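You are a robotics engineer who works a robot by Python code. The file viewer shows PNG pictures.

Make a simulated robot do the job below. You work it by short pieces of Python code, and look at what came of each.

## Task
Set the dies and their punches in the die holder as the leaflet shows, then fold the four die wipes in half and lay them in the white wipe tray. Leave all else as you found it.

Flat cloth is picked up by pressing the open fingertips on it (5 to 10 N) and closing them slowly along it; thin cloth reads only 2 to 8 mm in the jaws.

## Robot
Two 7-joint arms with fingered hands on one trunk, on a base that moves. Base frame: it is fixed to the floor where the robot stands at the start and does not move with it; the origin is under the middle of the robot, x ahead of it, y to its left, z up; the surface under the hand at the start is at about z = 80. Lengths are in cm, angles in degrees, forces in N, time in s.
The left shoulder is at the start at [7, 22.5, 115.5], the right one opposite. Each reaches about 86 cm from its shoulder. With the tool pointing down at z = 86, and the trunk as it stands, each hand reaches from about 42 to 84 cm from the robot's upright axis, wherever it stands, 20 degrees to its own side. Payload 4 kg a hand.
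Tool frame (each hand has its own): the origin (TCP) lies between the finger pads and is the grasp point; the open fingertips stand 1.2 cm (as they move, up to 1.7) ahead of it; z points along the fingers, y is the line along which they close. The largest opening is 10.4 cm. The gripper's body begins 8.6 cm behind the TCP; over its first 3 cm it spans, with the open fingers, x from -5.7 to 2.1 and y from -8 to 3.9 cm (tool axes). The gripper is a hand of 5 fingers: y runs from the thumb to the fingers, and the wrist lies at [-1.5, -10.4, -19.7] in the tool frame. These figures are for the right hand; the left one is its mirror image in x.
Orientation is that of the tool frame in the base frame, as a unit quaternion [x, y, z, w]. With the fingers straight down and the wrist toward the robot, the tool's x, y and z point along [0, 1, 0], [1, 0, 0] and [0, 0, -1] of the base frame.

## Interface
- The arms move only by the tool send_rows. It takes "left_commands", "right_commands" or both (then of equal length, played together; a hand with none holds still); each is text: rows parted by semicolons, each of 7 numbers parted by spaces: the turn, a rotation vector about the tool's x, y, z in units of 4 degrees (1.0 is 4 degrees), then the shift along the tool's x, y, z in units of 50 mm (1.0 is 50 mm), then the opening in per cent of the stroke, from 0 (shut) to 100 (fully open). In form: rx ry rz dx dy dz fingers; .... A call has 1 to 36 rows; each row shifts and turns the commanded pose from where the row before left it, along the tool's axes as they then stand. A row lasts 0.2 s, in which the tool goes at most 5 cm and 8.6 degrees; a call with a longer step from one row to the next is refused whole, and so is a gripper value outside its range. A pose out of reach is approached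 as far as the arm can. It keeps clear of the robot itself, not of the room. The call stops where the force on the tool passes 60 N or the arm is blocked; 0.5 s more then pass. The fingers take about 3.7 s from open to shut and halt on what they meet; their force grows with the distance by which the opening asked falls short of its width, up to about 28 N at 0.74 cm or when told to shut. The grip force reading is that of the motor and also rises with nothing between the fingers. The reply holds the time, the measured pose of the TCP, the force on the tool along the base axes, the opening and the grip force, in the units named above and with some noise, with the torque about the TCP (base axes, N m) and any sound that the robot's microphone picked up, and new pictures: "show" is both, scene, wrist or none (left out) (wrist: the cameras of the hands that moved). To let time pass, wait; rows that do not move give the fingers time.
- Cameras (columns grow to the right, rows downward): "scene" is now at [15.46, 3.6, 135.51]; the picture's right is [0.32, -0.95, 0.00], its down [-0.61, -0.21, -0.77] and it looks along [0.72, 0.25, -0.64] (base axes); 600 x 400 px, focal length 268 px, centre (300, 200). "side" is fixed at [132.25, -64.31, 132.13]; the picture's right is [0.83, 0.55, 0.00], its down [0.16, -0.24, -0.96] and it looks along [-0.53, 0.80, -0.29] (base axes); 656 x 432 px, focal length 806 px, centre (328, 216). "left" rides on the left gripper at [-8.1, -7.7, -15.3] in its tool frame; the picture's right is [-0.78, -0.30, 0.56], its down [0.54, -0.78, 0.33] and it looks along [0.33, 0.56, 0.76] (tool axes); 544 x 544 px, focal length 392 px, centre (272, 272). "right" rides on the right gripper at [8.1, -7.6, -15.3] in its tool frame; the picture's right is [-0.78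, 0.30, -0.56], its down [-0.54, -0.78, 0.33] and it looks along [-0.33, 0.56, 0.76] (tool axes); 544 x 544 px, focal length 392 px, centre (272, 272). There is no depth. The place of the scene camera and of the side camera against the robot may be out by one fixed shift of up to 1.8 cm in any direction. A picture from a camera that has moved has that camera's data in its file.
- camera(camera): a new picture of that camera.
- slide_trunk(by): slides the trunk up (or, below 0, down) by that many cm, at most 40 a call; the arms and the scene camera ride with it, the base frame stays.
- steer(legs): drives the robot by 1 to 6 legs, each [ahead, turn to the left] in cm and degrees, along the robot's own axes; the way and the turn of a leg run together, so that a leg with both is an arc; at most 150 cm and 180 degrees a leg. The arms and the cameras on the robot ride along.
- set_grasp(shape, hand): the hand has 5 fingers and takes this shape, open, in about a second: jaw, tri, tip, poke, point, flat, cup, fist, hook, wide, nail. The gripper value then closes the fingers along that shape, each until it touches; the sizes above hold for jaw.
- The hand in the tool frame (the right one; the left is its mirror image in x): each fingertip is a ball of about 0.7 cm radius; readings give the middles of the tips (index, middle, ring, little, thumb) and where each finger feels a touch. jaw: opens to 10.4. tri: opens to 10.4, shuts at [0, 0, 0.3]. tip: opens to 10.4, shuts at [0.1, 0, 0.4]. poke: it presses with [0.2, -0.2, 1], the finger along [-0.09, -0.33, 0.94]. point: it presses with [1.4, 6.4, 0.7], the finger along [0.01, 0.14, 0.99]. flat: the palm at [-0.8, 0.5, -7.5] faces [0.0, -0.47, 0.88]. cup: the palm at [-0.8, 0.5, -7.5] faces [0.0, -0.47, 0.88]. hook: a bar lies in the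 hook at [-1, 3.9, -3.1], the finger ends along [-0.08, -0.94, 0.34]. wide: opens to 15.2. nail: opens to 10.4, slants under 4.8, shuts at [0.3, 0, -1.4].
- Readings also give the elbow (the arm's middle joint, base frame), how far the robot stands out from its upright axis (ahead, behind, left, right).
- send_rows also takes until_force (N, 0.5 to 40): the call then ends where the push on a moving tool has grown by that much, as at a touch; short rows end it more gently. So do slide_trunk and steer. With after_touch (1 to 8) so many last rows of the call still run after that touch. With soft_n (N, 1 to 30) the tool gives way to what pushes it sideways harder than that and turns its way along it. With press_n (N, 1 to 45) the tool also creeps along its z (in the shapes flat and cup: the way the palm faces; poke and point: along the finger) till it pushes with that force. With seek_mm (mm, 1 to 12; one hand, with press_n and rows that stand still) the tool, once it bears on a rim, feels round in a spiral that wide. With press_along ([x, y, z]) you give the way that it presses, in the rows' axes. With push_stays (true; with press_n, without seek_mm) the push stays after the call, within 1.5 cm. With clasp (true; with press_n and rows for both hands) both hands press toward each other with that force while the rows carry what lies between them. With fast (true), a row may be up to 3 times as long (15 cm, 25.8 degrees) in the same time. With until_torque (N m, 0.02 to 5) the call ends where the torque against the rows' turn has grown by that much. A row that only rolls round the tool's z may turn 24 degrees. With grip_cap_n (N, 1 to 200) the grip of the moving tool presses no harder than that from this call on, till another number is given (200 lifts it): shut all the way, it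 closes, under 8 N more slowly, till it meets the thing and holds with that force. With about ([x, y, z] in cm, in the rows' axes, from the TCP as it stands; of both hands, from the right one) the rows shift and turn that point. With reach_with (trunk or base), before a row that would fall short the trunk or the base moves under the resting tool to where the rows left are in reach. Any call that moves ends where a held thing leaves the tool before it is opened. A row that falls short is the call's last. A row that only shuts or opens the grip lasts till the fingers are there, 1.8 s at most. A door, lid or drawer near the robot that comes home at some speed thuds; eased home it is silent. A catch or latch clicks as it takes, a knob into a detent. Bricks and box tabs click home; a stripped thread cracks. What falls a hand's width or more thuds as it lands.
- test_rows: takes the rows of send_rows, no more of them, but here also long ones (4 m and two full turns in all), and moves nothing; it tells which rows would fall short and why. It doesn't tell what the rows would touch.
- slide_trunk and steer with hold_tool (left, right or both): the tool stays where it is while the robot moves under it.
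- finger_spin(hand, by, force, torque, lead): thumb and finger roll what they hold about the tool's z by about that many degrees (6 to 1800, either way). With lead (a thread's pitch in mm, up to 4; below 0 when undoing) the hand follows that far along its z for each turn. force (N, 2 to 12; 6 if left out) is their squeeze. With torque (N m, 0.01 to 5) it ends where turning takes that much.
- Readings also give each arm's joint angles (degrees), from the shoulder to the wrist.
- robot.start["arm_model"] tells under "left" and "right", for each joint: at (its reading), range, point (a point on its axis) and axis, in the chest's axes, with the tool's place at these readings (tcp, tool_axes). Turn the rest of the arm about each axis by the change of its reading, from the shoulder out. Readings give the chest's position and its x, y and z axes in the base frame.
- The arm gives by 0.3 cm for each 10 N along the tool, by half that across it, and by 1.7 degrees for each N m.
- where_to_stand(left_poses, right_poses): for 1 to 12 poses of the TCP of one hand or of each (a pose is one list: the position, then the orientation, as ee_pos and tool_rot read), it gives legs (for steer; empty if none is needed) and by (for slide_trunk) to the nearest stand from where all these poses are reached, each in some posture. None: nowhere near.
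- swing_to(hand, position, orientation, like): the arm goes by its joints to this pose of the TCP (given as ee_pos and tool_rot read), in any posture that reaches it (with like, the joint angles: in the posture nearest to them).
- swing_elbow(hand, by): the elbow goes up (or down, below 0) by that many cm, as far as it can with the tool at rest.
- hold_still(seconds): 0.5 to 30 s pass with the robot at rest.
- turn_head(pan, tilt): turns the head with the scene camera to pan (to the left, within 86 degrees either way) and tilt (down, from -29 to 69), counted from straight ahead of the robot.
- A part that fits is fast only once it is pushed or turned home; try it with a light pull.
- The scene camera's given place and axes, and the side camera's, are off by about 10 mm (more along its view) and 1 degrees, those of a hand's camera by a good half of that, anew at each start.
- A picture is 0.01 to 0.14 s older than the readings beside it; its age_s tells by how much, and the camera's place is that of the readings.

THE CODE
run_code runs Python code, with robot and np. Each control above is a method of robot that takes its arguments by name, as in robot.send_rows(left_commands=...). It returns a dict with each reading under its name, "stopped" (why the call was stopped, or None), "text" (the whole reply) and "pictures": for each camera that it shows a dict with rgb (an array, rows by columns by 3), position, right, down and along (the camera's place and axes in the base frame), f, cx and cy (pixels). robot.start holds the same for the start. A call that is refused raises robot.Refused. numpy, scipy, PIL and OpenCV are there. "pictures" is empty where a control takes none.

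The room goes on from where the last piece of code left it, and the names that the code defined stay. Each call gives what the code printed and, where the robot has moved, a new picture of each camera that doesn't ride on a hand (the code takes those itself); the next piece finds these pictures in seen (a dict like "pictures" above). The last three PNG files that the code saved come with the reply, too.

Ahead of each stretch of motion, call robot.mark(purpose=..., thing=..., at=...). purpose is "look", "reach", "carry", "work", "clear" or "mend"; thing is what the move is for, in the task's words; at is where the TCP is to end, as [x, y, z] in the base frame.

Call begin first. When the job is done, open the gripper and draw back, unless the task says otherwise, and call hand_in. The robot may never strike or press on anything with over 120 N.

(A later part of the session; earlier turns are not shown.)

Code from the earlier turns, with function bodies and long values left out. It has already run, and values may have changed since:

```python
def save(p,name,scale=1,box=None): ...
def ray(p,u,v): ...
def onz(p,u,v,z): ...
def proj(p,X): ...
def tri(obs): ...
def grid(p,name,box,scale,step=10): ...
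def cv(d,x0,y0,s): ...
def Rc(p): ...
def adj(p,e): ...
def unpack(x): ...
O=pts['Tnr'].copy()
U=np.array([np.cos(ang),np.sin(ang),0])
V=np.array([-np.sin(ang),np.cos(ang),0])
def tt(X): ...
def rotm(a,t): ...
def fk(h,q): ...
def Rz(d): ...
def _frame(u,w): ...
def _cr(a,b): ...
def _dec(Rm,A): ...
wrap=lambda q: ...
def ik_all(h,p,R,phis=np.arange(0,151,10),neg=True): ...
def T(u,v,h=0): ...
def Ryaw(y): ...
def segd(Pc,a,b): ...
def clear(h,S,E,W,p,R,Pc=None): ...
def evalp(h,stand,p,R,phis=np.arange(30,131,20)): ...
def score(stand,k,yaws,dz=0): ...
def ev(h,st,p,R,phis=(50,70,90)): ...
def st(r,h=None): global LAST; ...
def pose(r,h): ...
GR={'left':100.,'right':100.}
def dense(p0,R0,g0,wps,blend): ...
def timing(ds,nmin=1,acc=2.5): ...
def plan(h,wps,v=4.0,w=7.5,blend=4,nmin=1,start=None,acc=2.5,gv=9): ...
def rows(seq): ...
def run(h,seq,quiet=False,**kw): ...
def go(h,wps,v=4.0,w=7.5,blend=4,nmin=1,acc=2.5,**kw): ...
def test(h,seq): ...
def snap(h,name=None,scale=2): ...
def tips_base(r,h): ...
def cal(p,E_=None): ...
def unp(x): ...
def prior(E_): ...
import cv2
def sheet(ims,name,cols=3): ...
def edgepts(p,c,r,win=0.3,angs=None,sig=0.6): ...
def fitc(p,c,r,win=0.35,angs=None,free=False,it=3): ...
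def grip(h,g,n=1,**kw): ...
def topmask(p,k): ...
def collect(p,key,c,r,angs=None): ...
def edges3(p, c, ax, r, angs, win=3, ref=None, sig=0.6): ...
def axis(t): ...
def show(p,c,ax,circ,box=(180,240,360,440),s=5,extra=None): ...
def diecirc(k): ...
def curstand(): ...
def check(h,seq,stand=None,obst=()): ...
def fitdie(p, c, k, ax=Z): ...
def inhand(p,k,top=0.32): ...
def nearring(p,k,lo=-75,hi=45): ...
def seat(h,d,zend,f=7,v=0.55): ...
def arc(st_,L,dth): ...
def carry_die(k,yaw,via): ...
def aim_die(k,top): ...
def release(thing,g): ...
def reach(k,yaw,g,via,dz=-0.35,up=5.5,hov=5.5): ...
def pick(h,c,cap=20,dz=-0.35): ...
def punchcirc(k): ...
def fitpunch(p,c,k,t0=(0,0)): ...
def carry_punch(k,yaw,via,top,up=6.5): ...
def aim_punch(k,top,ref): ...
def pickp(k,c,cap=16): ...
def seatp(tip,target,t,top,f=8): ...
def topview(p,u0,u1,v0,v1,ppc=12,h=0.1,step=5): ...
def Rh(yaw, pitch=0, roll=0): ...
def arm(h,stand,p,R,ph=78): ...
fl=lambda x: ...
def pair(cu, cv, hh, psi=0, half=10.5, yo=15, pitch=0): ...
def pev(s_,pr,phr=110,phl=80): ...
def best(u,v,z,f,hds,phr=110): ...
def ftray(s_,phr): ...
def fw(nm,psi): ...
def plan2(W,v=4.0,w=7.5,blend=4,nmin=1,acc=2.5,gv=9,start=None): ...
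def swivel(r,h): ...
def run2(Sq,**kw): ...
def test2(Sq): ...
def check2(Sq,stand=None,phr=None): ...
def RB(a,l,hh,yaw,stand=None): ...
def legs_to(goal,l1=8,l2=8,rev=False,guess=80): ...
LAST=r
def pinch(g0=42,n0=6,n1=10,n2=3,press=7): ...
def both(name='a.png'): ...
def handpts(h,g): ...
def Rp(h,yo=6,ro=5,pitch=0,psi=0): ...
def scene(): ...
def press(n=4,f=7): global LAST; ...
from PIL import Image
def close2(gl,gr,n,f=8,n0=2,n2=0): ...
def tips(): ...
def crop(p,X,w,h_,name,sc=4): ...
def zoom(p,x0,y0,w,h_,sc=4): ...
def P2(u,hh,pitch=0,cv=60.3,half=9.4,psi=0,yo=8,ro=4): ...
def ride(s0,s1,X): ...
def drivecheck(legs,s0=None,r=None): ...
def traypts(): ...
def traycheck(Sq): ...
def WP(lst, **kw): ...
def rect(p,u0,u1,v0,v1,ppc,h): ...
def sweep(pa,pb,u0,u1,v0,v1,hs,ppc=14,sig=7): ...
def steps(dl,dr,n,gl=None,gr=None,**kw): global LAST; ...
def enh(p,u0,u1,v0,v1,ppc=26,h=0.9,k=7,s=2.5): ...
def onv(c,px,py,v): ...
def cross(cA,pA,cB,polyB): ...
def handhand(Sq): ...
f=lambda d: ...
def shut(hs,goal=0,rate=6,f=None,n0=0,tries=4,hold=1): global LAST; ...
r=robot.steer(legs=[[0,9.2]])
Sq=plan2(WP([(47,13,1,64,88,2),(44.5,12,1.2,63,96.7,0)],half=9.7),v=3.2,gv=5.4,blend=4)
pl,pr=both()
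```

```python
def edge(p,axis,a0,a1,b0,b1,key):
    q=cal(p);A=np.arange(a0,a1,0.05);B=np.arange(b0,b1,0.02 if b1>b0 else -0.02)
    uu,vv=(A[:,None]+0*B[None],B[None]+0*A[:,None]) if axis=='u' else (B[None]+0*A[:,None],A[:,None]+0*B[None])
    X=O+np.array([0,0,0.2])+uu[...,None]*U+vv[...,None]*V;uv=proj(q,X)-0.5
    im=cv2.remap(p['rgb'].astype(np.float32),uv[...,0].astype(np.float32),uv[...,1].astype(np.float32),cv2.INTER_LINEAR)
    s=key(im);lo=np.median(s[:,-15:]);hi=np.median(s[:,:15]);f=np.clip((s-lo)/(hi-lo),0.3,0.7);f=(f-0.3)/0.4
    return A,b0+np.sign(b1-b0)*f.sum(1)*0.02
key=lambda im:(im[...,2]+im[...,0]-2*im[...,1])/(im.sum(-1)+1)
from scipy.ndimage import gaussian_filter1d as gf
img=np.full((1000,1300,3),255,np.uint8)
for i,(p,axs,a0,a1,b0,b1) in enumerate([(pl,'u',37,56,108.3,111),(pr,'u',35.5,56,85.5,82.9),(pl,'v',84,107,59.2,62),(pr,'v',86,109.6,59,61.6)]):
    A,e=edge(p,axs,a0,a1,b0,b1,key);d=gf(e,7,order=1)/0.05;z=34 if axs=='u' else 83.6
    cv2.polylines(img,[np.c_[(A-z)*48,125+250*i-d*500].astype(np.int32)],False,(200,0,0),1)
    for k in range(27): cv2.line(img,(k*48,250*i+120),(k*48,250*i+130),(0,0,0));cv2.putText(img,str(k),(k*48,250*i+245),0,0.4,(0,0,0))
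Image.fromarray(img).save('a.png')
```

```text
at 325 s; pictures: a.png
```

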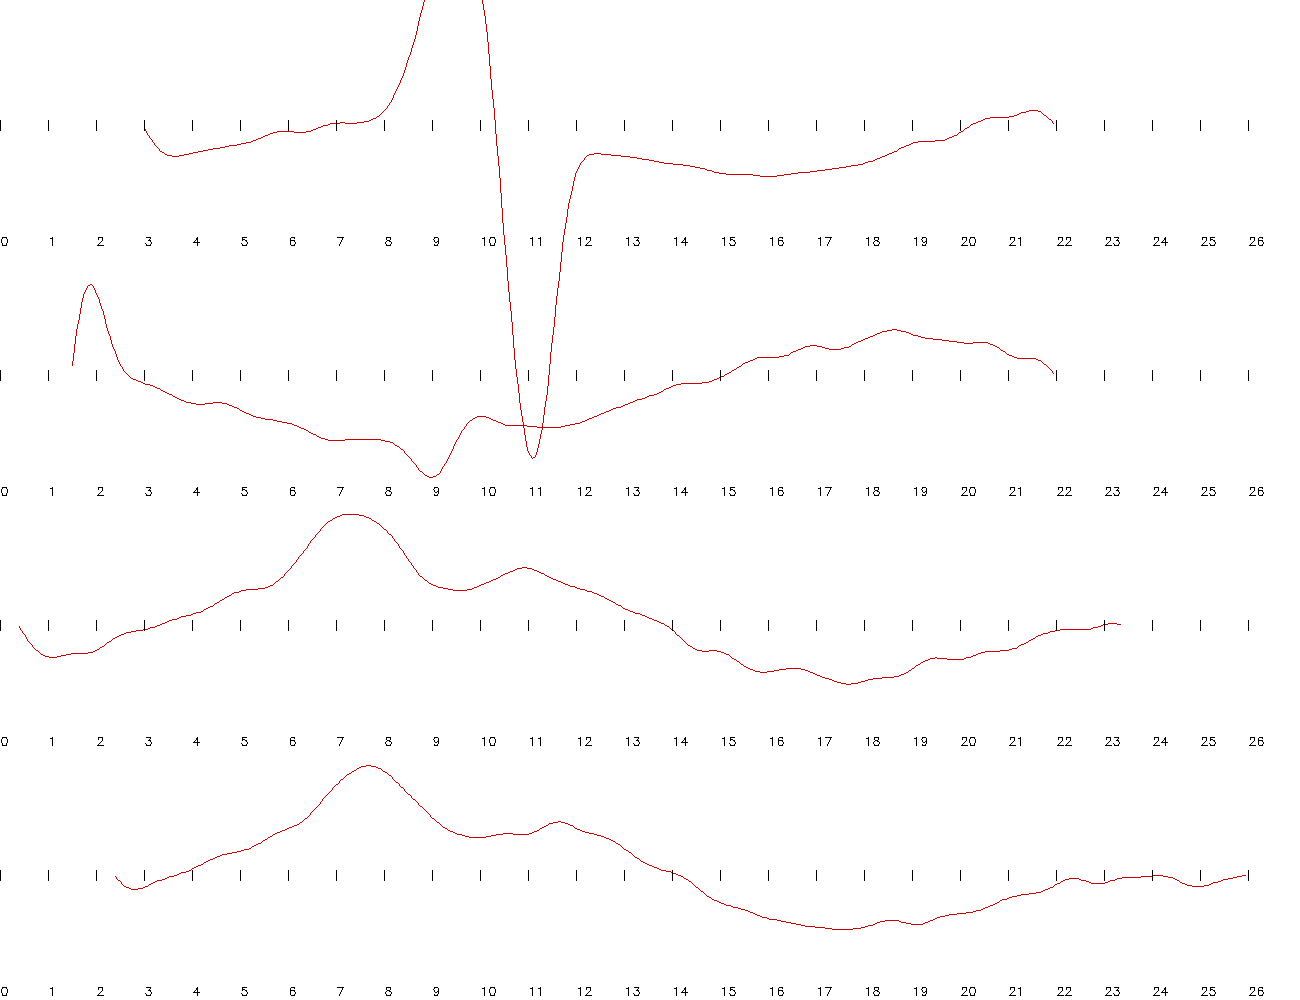

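```python
Rl=Rp('left',8,4,1.0);Rr=Rp('right',8,4,1.0)
W={'left':[(T(47.6,106.35,4.5),Rl,61),(T(47.75,106.35,1.3),Rl,61)],'right':[(T(46.9,87.0,4.5),Rr,61),(T(47.05,87.0,1.3),Rr,61)]}
Sq=plan2(W,v=1.8,gv=5.4,blend=2);traycheck(Sq);handhand(Sq);check2(Sq)
run2(Sq);tips()
r=shut(['left','right'],goal=32,rate=5,f=7,n0=4,hold=0);tips();pl,pr=both()
sheet([topview(pl,31,64,80,113,18,h=0.2),topview(pr,31,64,80,113,18,h=0.2)],'b.png',2)
```

```text
left tray clear (23.5, 9)
right tray clear (4.9, 9)
hand-hand 1.4
left phi 54 reach max 54.2 margin 51 arm clear 30.2 hand clear (27.5, 0)
right phi 110 reach max 58.4 margin 16 arm clear 6.8 hand clear (14.2, 0)
hand-hand 1.4 rows 9
t 327.7 stop None base [5.36, 57.24, 26.6] chest [5.23, 56.98, 130.26]
  left [49.03, 112.15, 86.39] T [ 47.78 106.31   1.3 ] [0.612, 0.79, -0.008, 0.035] F [-0.5, -1.0, 1.2] w 6.36 g 0.0 
    q [32.6, 35.1, -32.1, 71.9, 46.9, -49.8, 1.5] elbT [  6.46 114.31  22.81]
  right [55.92, 94.04, 86.43] T [47.2  86.94  1.34] [0.497, 0.867, 0.031, -0.021] F [0.4, -1.1, -3.0] w 6.32 g 0.1 
    q [65.1, -3.4, -98.2, 56.1, 32.1, -54.2, 81.0] elbT [24.04 56.23 31.11]
    left rows 9 err [ 0.04 -0.03  0.  ] [ 0.13 -0.16 -0.02] swivel,clear (51, 30.1)
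    right rows 9 err [0.16 0.01 0.04] [ 0.2  -0.27 -0.23] swivel,clear (84, 2.1)
left [array([ 51.55, 105.16,   1.07]), array([ 51.77, 106.77,   0.95]), array([ 52.08, 108.59,   1.23]), array([ 52.38, 110.03,   2.32]), array([ 43.8 , 106.91,   1.01])]
right [array([50.99, 88.11,  1.16]), array([51.29, 86.4 ,  1.02]), array([51.43, 84.71,  1.27]), array([51.84, 83.19,  2.44]), array([43.2 , 86.45,  0.93])]
t 329.9 stopped in row 6 (left hand): the held thing left the tool; the commanded pose is now the measured one [(array([ 48.07, 106.23,   1.25]), [2.5, -1.8, 4.2], 5.08, 0.1), (array([47.37, 87.19,  1.13]), [1.8, -0.7, -1.0], 3.02, 4.5)]
t 332.8 stopped in row 8 (left hand): the held thing left the tool; the commanded pose is now the measured one [(array([ 48.16, 106.24,   1.21]), [1.7, -1.8, 2.7], 3.13, 0.1), (array([47.71, 87.31,  1.35]), [2.9, 0.1, -0.4], 4.75, 0.1)]
t 334.3 None [(array([ 48.23, 106.22,   1.23]), [2.5, -0.2, 5.5], 3.53, 0.1), (array([47.88, 87.38,  1.04]), [3.6, 1.2, 7.6], 1.93, 1.2)]
left [array([ 50.6 , 105.34,   0.92]), array([ 50.78, 106.92,   0.77]), array([ 50.98, 108.59,   1.06]), array([ 51.5 , 110.17,   2.21]), array([ 45.74, 106.56,   0.79])]
right [array([49.02, 88.12,  0.89]), array([49.35, 86.47,  0.75]), array([49.27, 84.73,  0.89]), array([49.55, 83.18,  2.  ]), array([46.6 , 87.33,  0.97])]
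pic 141
pic 142
at 334 s; pictures: scene, side, a.png, b.png
```

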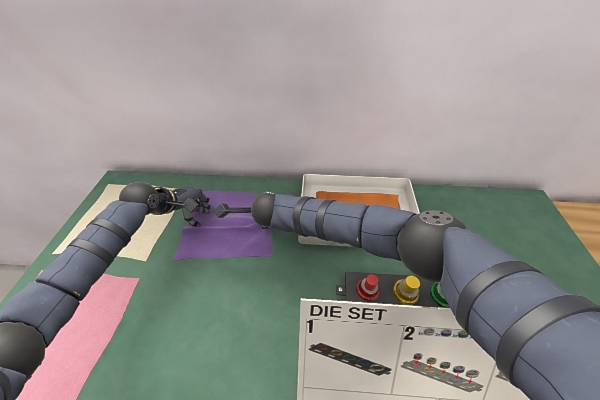

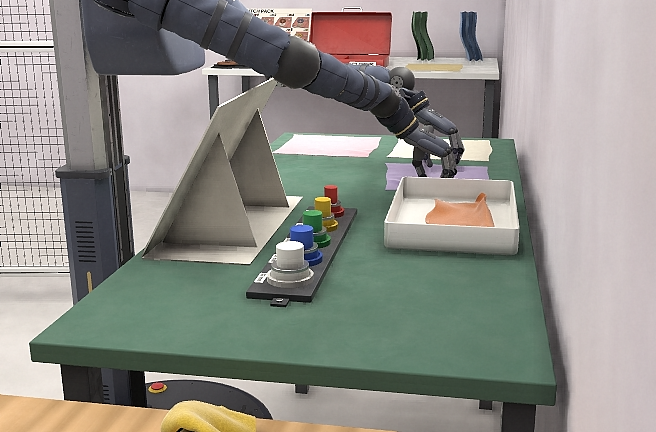

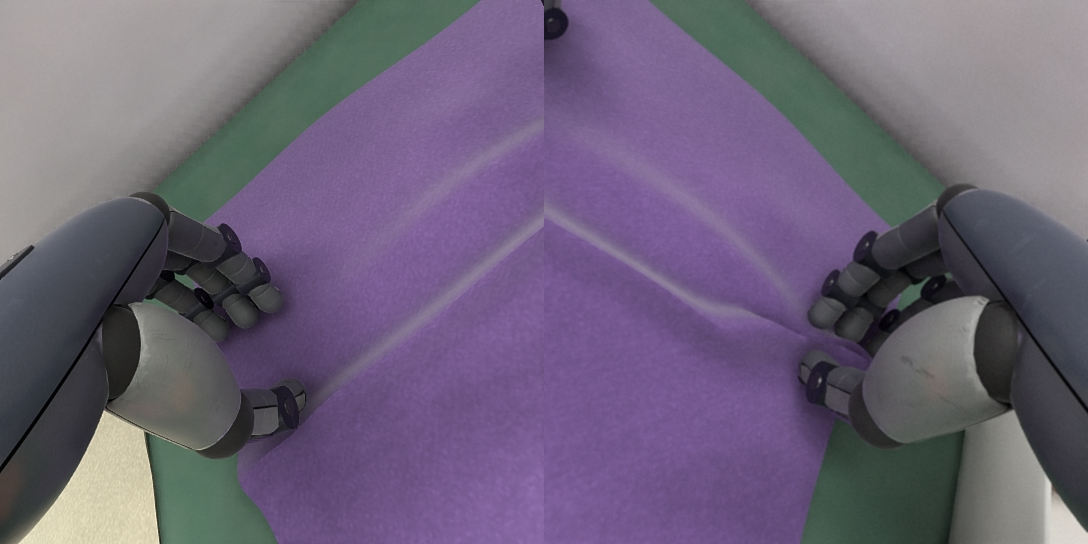

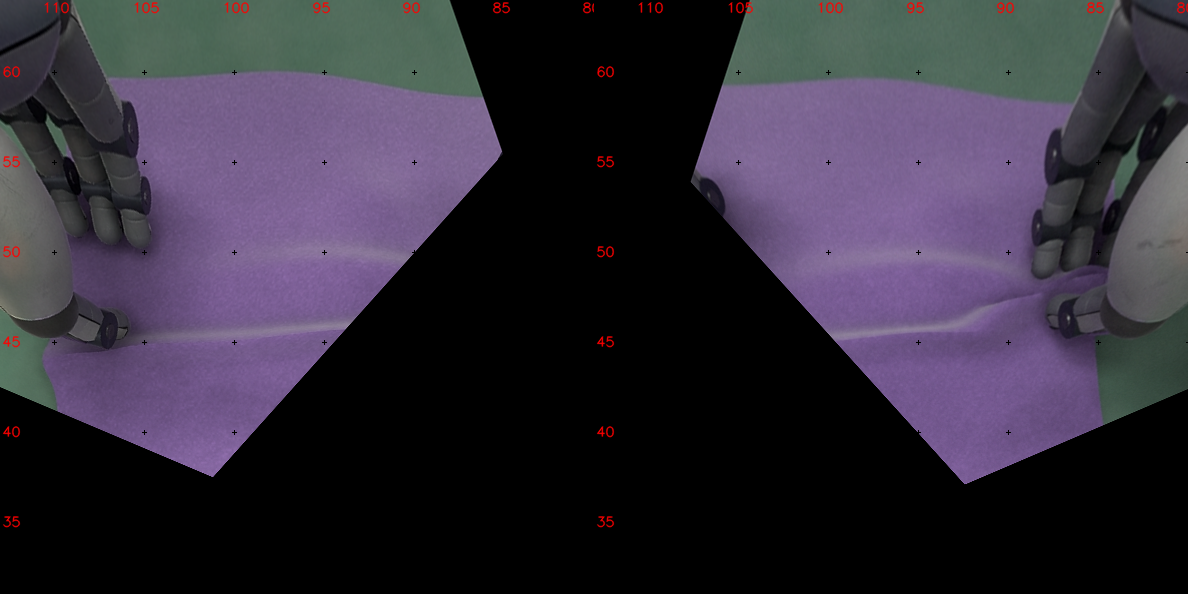

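```python
ps=scene();pd=robot.camera(camera='side')['pictures']['side'];pd['cam']='side'
sheet([topview(ps,31,64,80,113,18,h=0.2),enh(pr,31,64,80,113,18,h=0.2) if 0 else topview(pr,38,54.5,82,98.5,36,h=0.2)],'a.png',2)
sheet([zoom(pl,190,250,220,220,3),zoom(pr,134,220,220,220,3)],'b.png',2)
Image.fromarray(zoom(pd,370,135,130,65,9)).save('c.png')
print(swivel(LAST,'right'),LAST['text'])
```

```text
(83, 1.6) time_s: 334.3
left_ee_pos: [49.48, 112.24, 86.32]
left_tool_rot: [0.612, 0.79, -0.009, 0.038]
left_wrist_force: [2.5, -0.2, 5.5]
left_mean force: [2.21, -0.7, 5.89]
left_torque: [0.19, -0.1, 0.05]
left_gripper_width: 3.53
left_grip_force: 0.1
left_shape: jaw
left_fingertips: [[-0.51, 2.46, 0.43], [1.08, 2.41, 0.46], [2.74, 2.39, 0.05], [4.29, 2.72, -1.2], [0.02, -2.52, 0.36]]
left_joint angles: [33.4, 34.3, -32.1, 70.1, 47.5, -49.3, 0.6]
left_elbow: [8.4, 103.6, 107.9]
right_ee_pos: [56.38, 94.7, 86.13]
right_tool_rot: [0.495, 0.868, 0.039, -0.018]
right_wrist_force: [3.6, 1.2, 7.6]
right_mean force: [1.74, -0.03, 4.03]
right_torque: [0.21, 0.05, 0.29]
right_gripper_width: 1.93
right_grip_force: 1.2
right_shape: jaw
right_fingertips: [[0.56, 1.22, 0.25], [-1.12, 1.32, 0.28], [-2.82, 1.0, 0.0], [-4.31, 1.12, -1.21], [0.13, -1.28, 0.02]]
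right_joint angles: [64.2, -4.9, -97.4, 52.6, 31.1, -52.3, 79.9]
right_elbow: [45.6, 57.5, 115.8]
left joints allow a turn about the tool's z of: [60.0, -120.0]
right joints allow a turn about the tool's z of: [30.0, -40.0]
trunk travel left (down, up): [-79.8, 14.2]
robot x, y, heading: [5.37, 57.24, 26.6]
stands out: [71.0, 27.0, 48.0, 31.0]
chest position: [5.15, 56.87, 130.27]
chest axes: [[0.8938, 0.4484, 0.001], [-0.4484, 0.8938, 0.0004], [-0.0007, -0.0008, 1.0]]
head pan, tilt: [0.0, 48.1]
at 334 s; pictures: a.png, b.png, c.png
```

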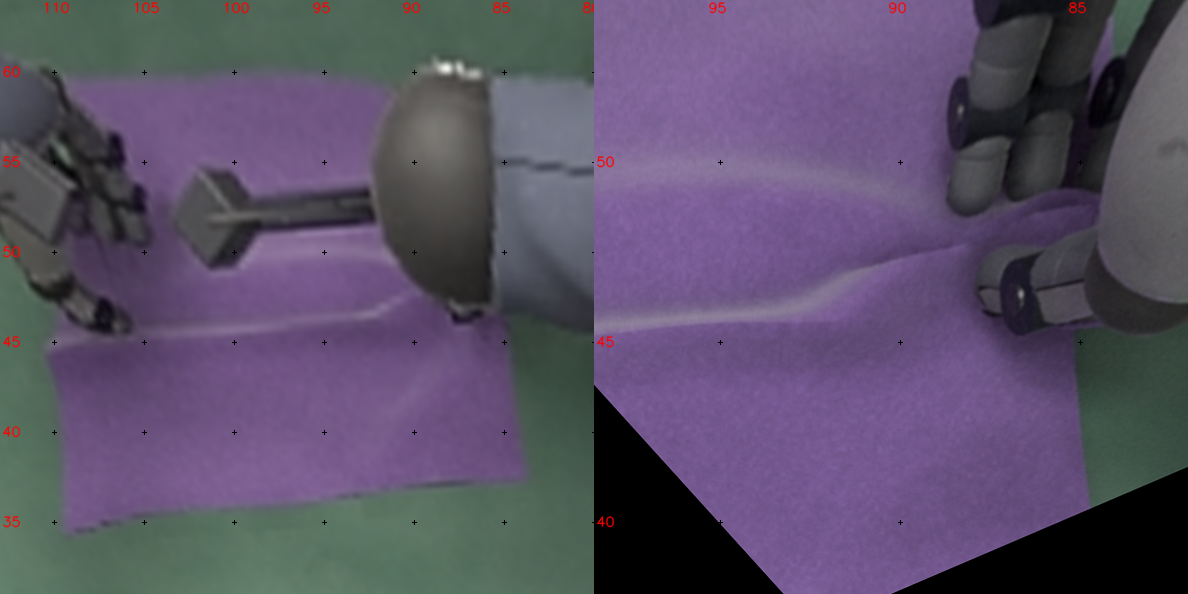

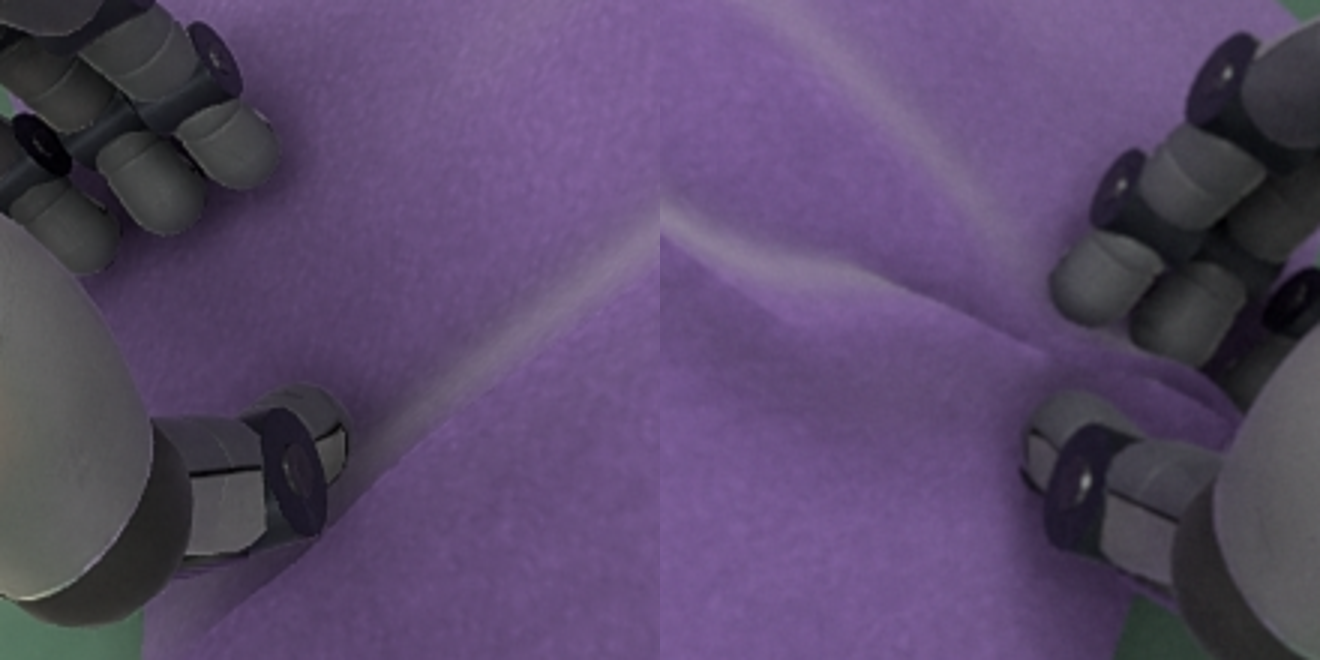

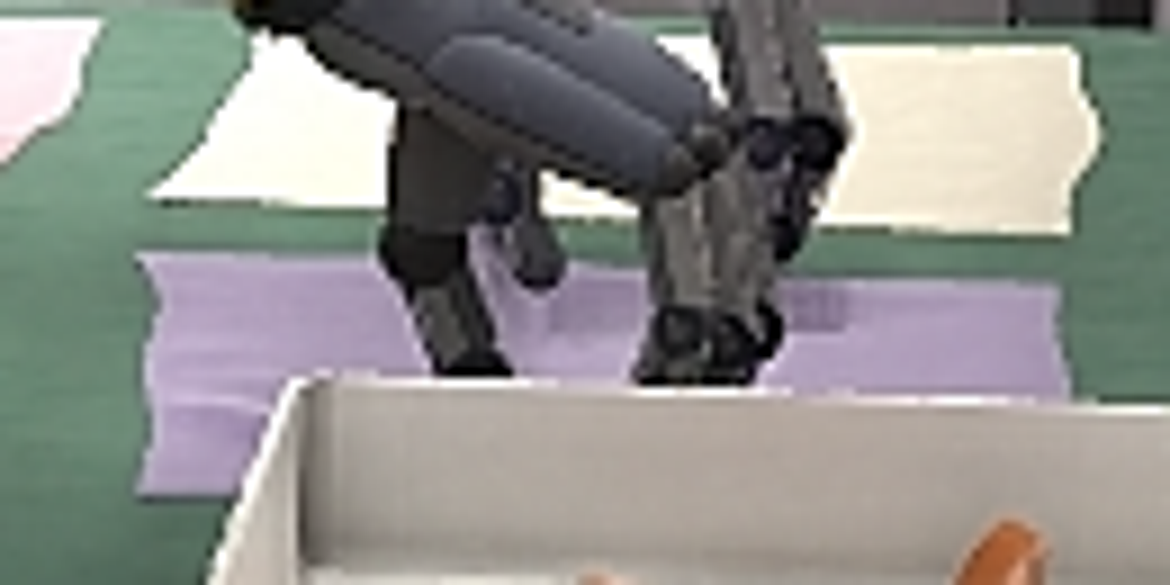

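```python
GR['left']=34;GR['right']=24
W={'left':[(T(48.2,106.25,3.9),Rl,32),(T(45.2,106.3,4.1),Rl,29)],'right':[(T(47.9,87.4,3.9),Rr,25),(T(47.2,87.5,4.3),Rr,22)]}
Sq=plan2(W,v=1.2,gv=5.4,blend=1);handhand(Sq)
run2(Sq);tips();pl,pr=both();ps=scene();pd=robot.camera(camera='side')['pictures']['side'];pd['cam']='side'
sheet([topview(pl,31,64,80,113,18,h=0.2),topview(pr,31,64,80,113,18,h=0.2),topview(ps,31,64,80,113,18,h=0.2)],'b.png',2)
Image.fromarray(zoom(pd,370,135,130,65,9)).save('c.png')
```

```text
hand-hand 0.9
t 336.4 stop None base [5.36, 57.24, 26.6] chest [5.24, 57.0, 130.22]
  left [46.5, 111.14, 88.66] T [ 45.05 106.35   3.57] [0.612, 0.79, -0.011, 0.037] F [0.8, -0.5, 0.3] w 2.83 g 0.2 
    q [28.5, 39.7, -30.1, 82.1, 46.6, -53.3, 6.3] elbT [  4.03 116.29  23.11]
  right [55.64, 94.58, 88.92] T [47.15 87.55  3.83] [0.496, 0.868, 0.027, -0.025] F [1.4, -0.2, -2.2] w 2.23 g 0.1 
    q [65.6, -2.8, -93.6, 58.8, 32.4, -58.0, 77.7] elbT [24.34 55.9  31.41]
    left rows 8 err [-0.15 -0.01 -0.53] [-0.28 -0.13 -0.03] swivel,clear (54, 31.0)
    right rows 8 err [-0.07  0.03 -0.47] [ 0.03  0.35 -0.05] swivel,clear (80, 2.4)
left [array([ 47.07, 105.4 ,   3.17]), array([ 47.36, 107.07,   3.11]), array([ 47.7 , 108.88,   3.45]), array([ 48.12, 110.4 ,   4.53]), array([ 42.75, 106.67,   3.23])]
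right [array([48.92, 88.41,  3.47]), array([49.21, 86.84,  3.46]), array([49.47, 85.06,  3.72]), array([49.83, 83.51,  4.79]), array([45.29, 87.28,  3.49])]
pic 143
pic 144
at 336 s; pictures: scene, side, a.png, b.png, c.png
```

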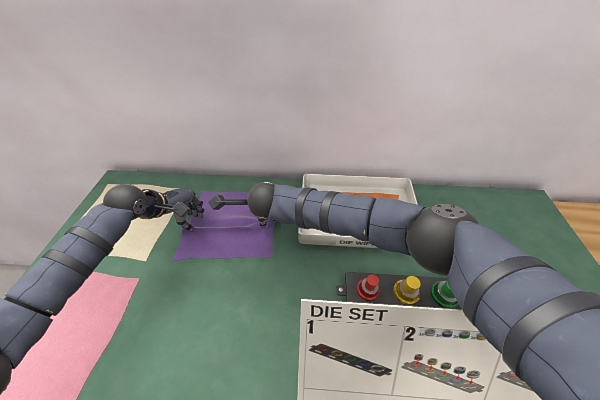

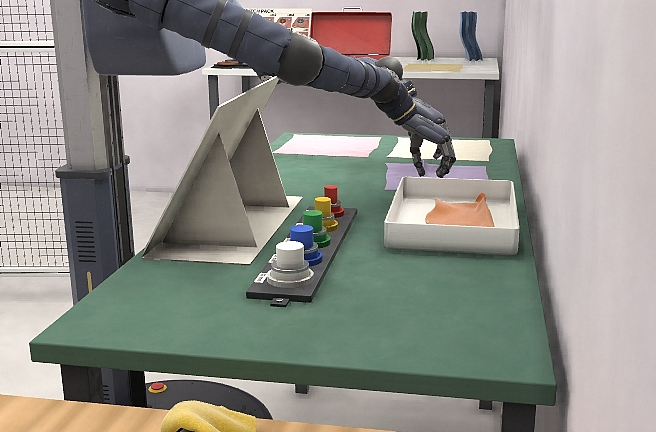

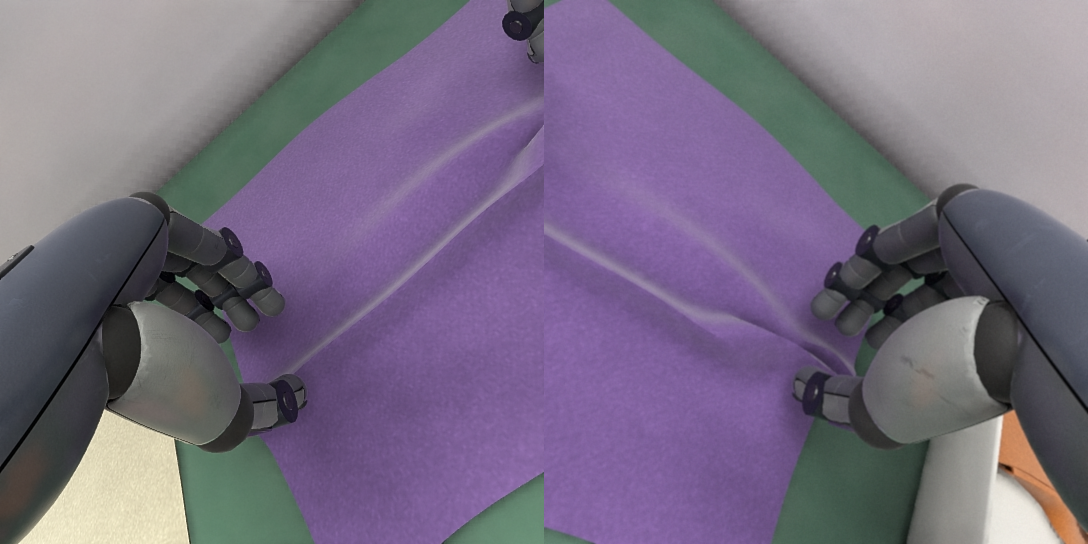

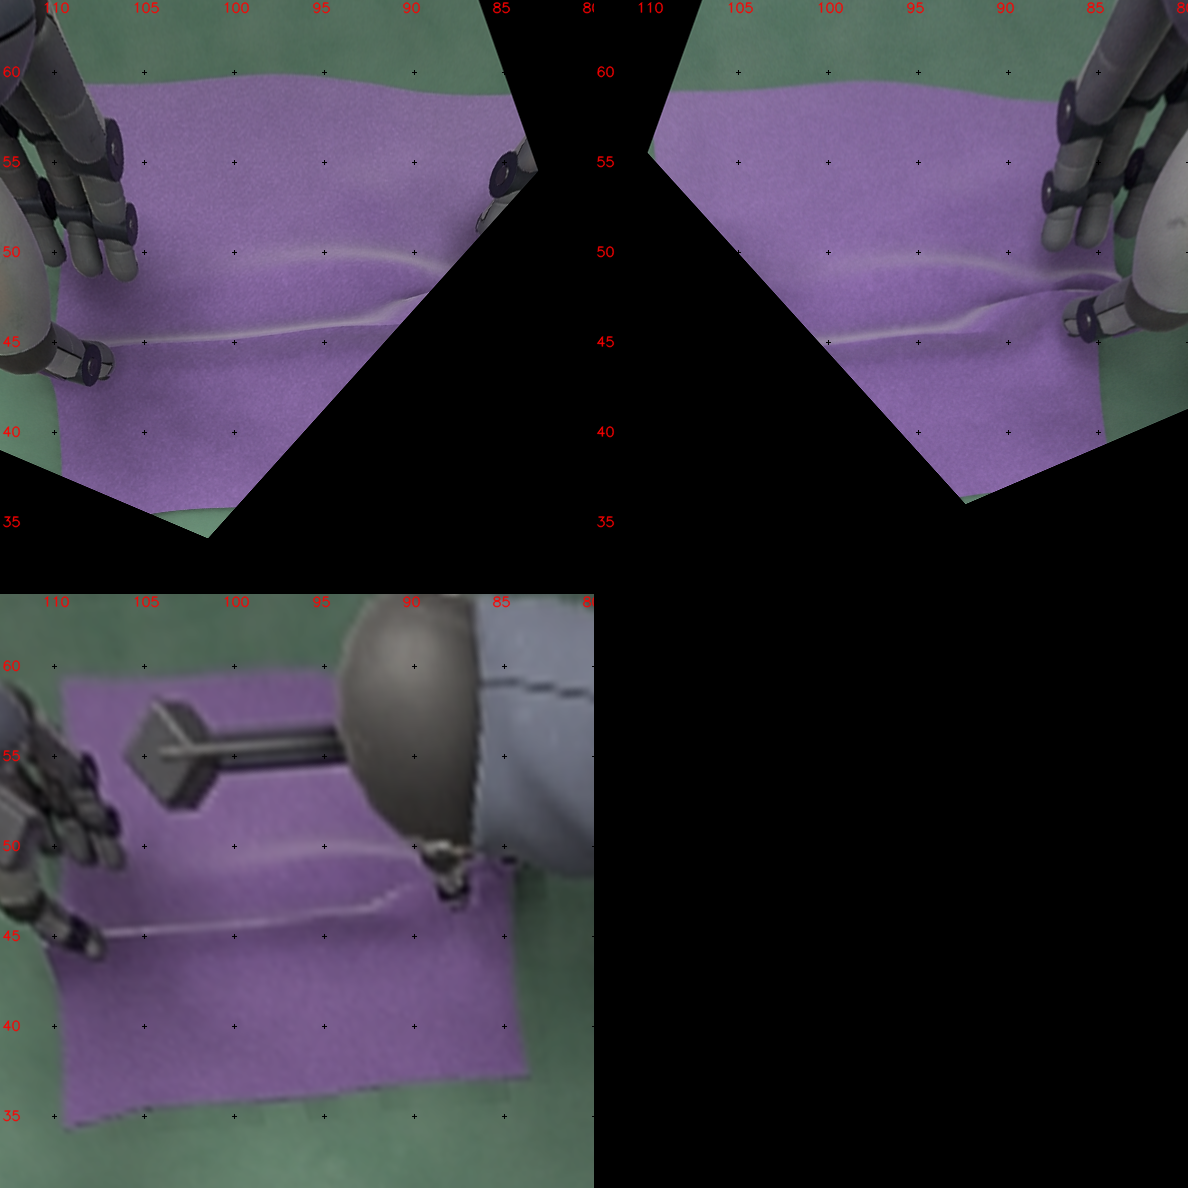

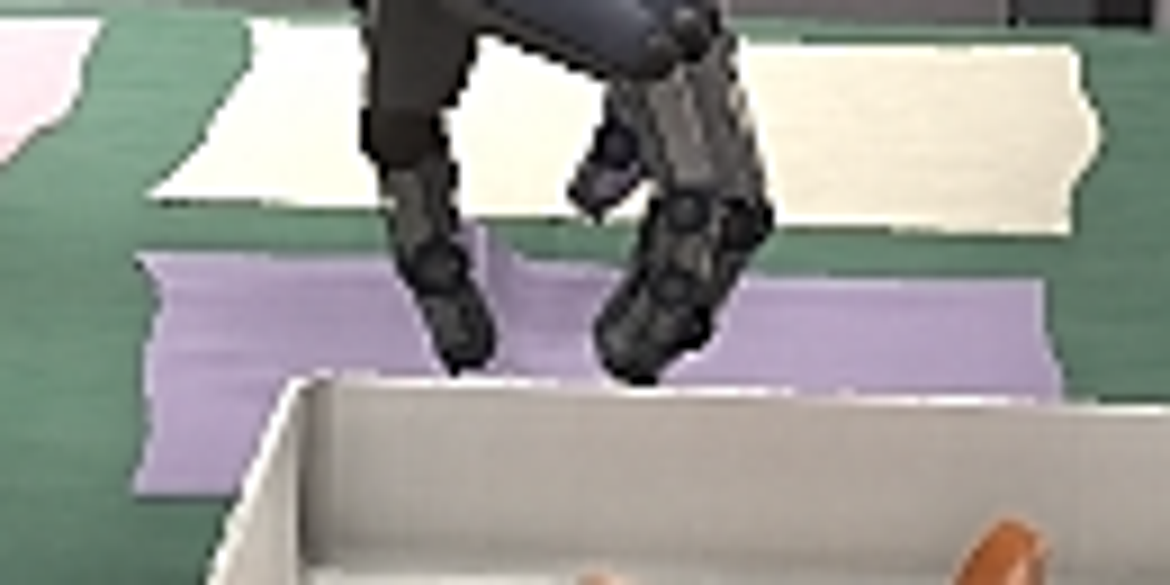

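```python
RL=Rp('left',6,8,1.2);RR=Rp('right',16,6,1.2)
W={'left':[(T(44.7,107.2,3.6),RL,28),(T(44.65,107.3,1.35),RL,28)],'right':[(T(46.3,90.3,3.9),RR,19),(T(46.15,90.8,3.3),RR,19),(T(46.15,90.8,1.35),RR,19)]}
Sq=plan2(W,v=1.1,gv=5.4,blend=0.8);handhand(Sq);check2(Sq);test2(Sq)
print(swivel(LAST,'right'))
for ph in(70,80,90,100):print(ph,arm('right',curstand(),Sq['right'][-1][0],RR,ph))
```

```text
Traceback (most recent call last):
  File "code139", line 3, in <module>
    Sq=plan2(W,v=1.1,gv=5.4,blend=0.8);handhand(Sq);check2(Sq);test2(Sq)
  File "code62", line 6, in plan2
    ds=np.maximum(ds,np.maximum.reduce([np.linalg.norm(np.diff(Pd,axis=0),axis=1)/v,np.degrees((Rd[:-1].inv()*Rd[1:]).magnitude())/w,np.abs(np.diff(Gd))/gv]))
ValueError: operands could not be broadcast together with shapes (200,) (300,)
at 336 s; pictures: none, as the robot has not moved
```

```python
W={'left':[(T(44.8,107.0,3.7),RL,28),(T(44.65,107.3,3.2),RL,28),(T(44.65,107.3,1.35),RL,28)],'right':[(T(46.3,90.3,3.9),RR,19),(T(46.15,90.8,3.3),RR,19),(T(46.15,90.8,1.35),RR,19)]}
Sq=plan2(W,v=1.1,gv=5.4,blend=0.8);handhand(Sq);check2(Sq);test2(Sq)
print(swivel(LAST,'right'))
for ph in(70,80,90,100):print(ph,arm('right',curstand(),Sq['right'][-1][0],RR,ph))
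```

```text
hand-hand 1.3
left phi 54 reach max 52.2 margin 62 arm clear 31.0 hand clear (28.6, 0)
right phi 80 reach max 59.2 margin 16 arm clear 1.2 hand clear (16.6, 3)
hand-hand 1.3 rows 8
every row is in reach
(80, 2.4)
70 (np.float64(59.150356882078974), np.float64(16.590799664226836), np.float64(-0.6990386063291876))
80 (np.float64(59.150356882078974), np.float64(16.48397654583823), np.float64(1.1826690414925443))
90 (np.float64(59.150356882078974), np.float64(15.741140864077607), np.float64(3.0115446894364295))
100 (np.float64(59.150356882078974), np.float64(14.381693514512762), np.float64(4.720759674424392))
at 336 s; pictures: scene, side
```

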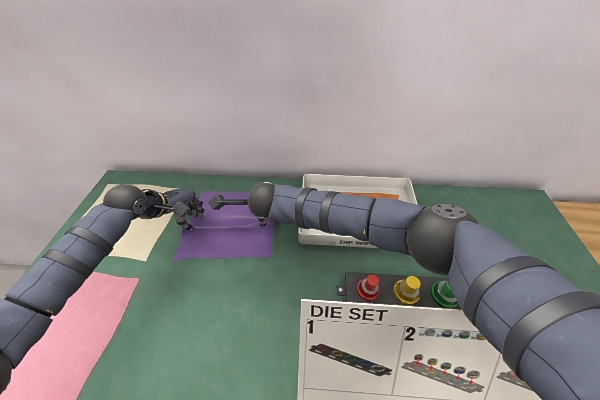

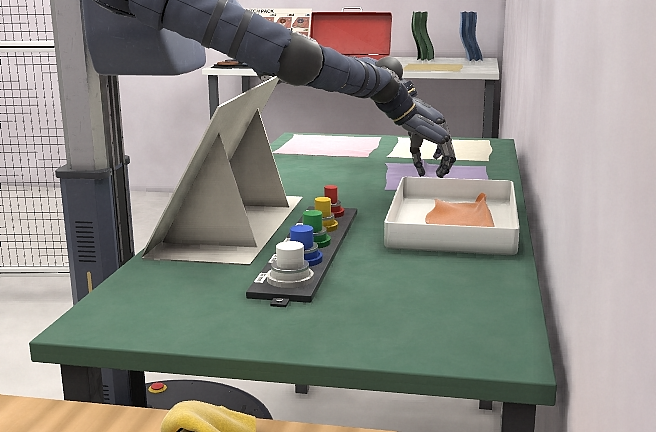

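```python
r=robot.swing_elbow(hand='right',by=8);st(r,'right');print(swivel(r,'right'),r['text'].split('time_s')[0])
Sq=plan2(W,v=1.1,gv=5.4,blend=0.8);run2(Sq);tips();pl,pr=both()
sheet([zoom(pl,190,250,220,220,3),zoom(pr,134,220,220,220,3)],'b.png',2)
```

```text
t 337.8 stop None base [5.36, 57.23, 26.6] chest [5.25, 57.0, 130.23]
  right [55.63, 94.52, 88.88] T [47.12 87.5   3.79] [0.496, 0.868, 0.027, -0.025] F [0.1, -0.3, -2.1] w 2.23 g 0.1 
    q [82.1, -8.5, -124.8, 59.0, 53.7, -45.3, 95.1] elbT [26.14 58.94 39.51]
(117, 9.2) 
t 339.8 stop None base [5.36, 57.24, 26.6] chest [5.23, 57.0, 130.25]
  left [45.77, 111.84, 86.43] T [ 44.65 107.27   1.34] [0.598, 0.798, -0.028, 0.066] F [0.4, -0.6, 0.2] w 2.81 g 0.2 
    q [26.5, 39.4, -28.6, 77.9, 51.3, -49.2, 3.3] elbT [  3.32 116.15  22.62]
  right [53.45, 97.22, 86.43] T [46.14 90.83  1.34] [0.432, 0.9, 0.043, -0.031] F [0.6, 0.5, -1.7] w 1.91 g 0.1 
    q [70.9, -8.4, -111.2, 52.5, 41.7, -43.4, 82.2] elbT [24.56 59.05 33.91]
    left rows 8 err [ 0.01 -0.02 -0.01] [-0.17  0.02 -0.15] swivel,clear (54, 31.0)
    right rows 8 err [-0.02  0.02 -0.01] [-0.01 -0.14  0.11] swivel,clear (98, 4.5)
left [array([ 46.7 , 106.37,   0.99]), array([ 46.93, 108.03,   0.82]), array([ 47.14, 109.78,   1.08]), array([ 47.46, 111.26,   2.08]), array([ 42.5 , 107.42,   0.94])]
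right [array([47.63, 91.87,  1.14]), array([48.07, 90.37,  0.91]), array([48.56, 88.63,  1.14]), array([49.27, 87.21,  2.14]), array([44.43, 90.3 ,  0.94])]
pic 145
pic 146
at 340 s; pictures: scene, side, a.png, b.png
```

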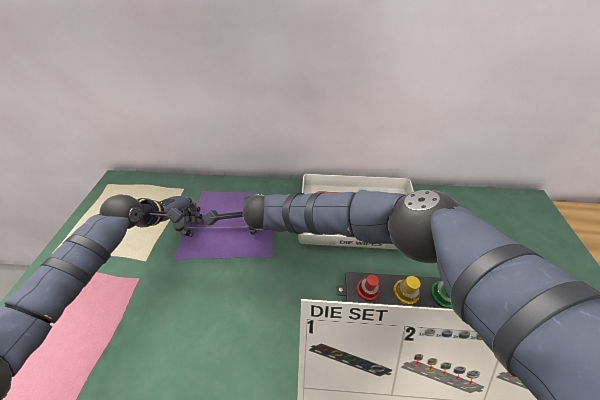

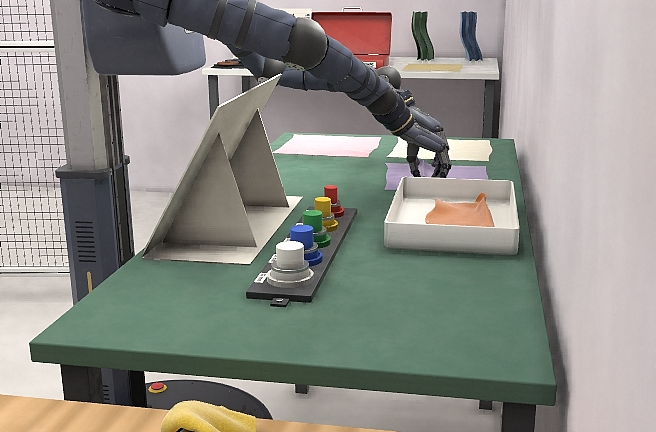

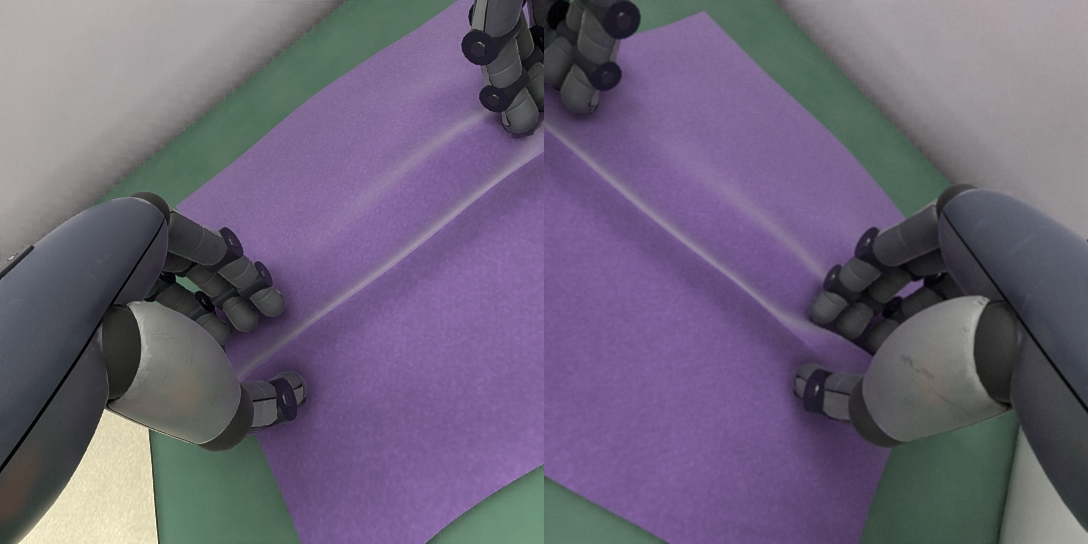

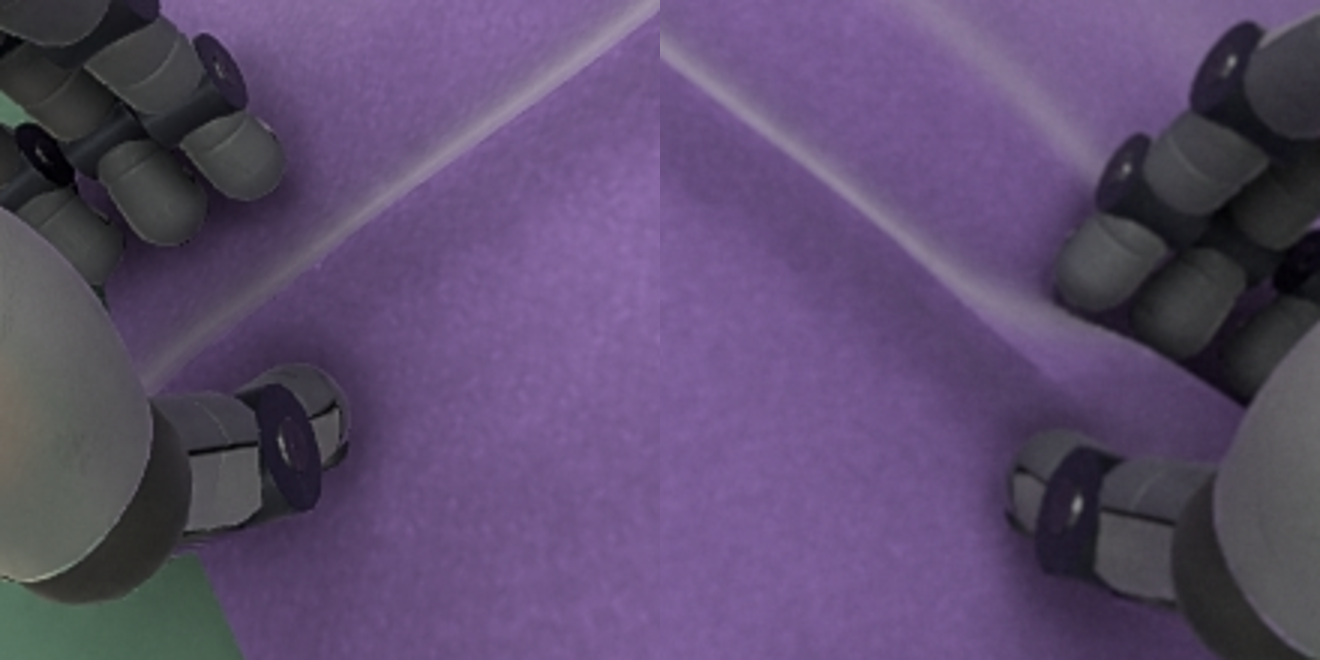

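```python
r=shut(['left','right'],goal=0,rate=6,f=4,n0=2,hold=1);tips();pl,pr=both()
sheet([zoom(pl,190,250,220,220,3),zoom(pr,134,220,220,220,3)],'b.png',2);print(swivel(LAST,'right'))
```

```text
t 342.1 stopped in row 3 (left hand): the held thing left the tool; the commanded pose is now the measured one [(array([ 44.8 , 107.19,   1.26]), [2.1, -1.1, 2.4], 2.31, 0.0), (array([46.26, 90.92,  1.1 ]), [1.5, 0.3, -0.3], 1.36, 1.7)]
t 345.1 stopped in row 7 (left hand): the force on the tool passed its limit at 82 N (the readings are from after the stop); the commanded pose is now the measured one [(array([ 44.93, 107.12,   1.17]), [3.4, -2.3, 3.6], 0.38, 28.4), (array([46.28, 91.04,  1.12]), [0.9, 0.6, -1.4], 0.4, 27.8)]
t 346.8 None [(array([ 45.01, 107.04,   1.14]), [3.3, -1.2, 3.5], 0.11, 28.3), (array([46.5 , 91.05,  1.12]), [1.8, 1.0, 3.2], 0.0, 27.9)]
left [array([ 45.82, 105.97,   0.83]), array([ 45.71, 108.12,   0.83]), array([ 45.28, 109.68,   0.98]), array([ 45.98, 111.28,   1.77]), array([ 44.99, 106.95,   1.11])]
right [array([47.03, 92.11,  0.88]), array([47.32, 90.22,  0.7 ]), array([47.51, 88.35,  0.83]), array([47.98, 87.02,  1.92]), array([46.34, 91.16,  0.97])]
pic 147
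pic 148
(98, 4.1)
at 347 s; hardest force stop 82 N; pictures: scene, side, a.png, b.png
```

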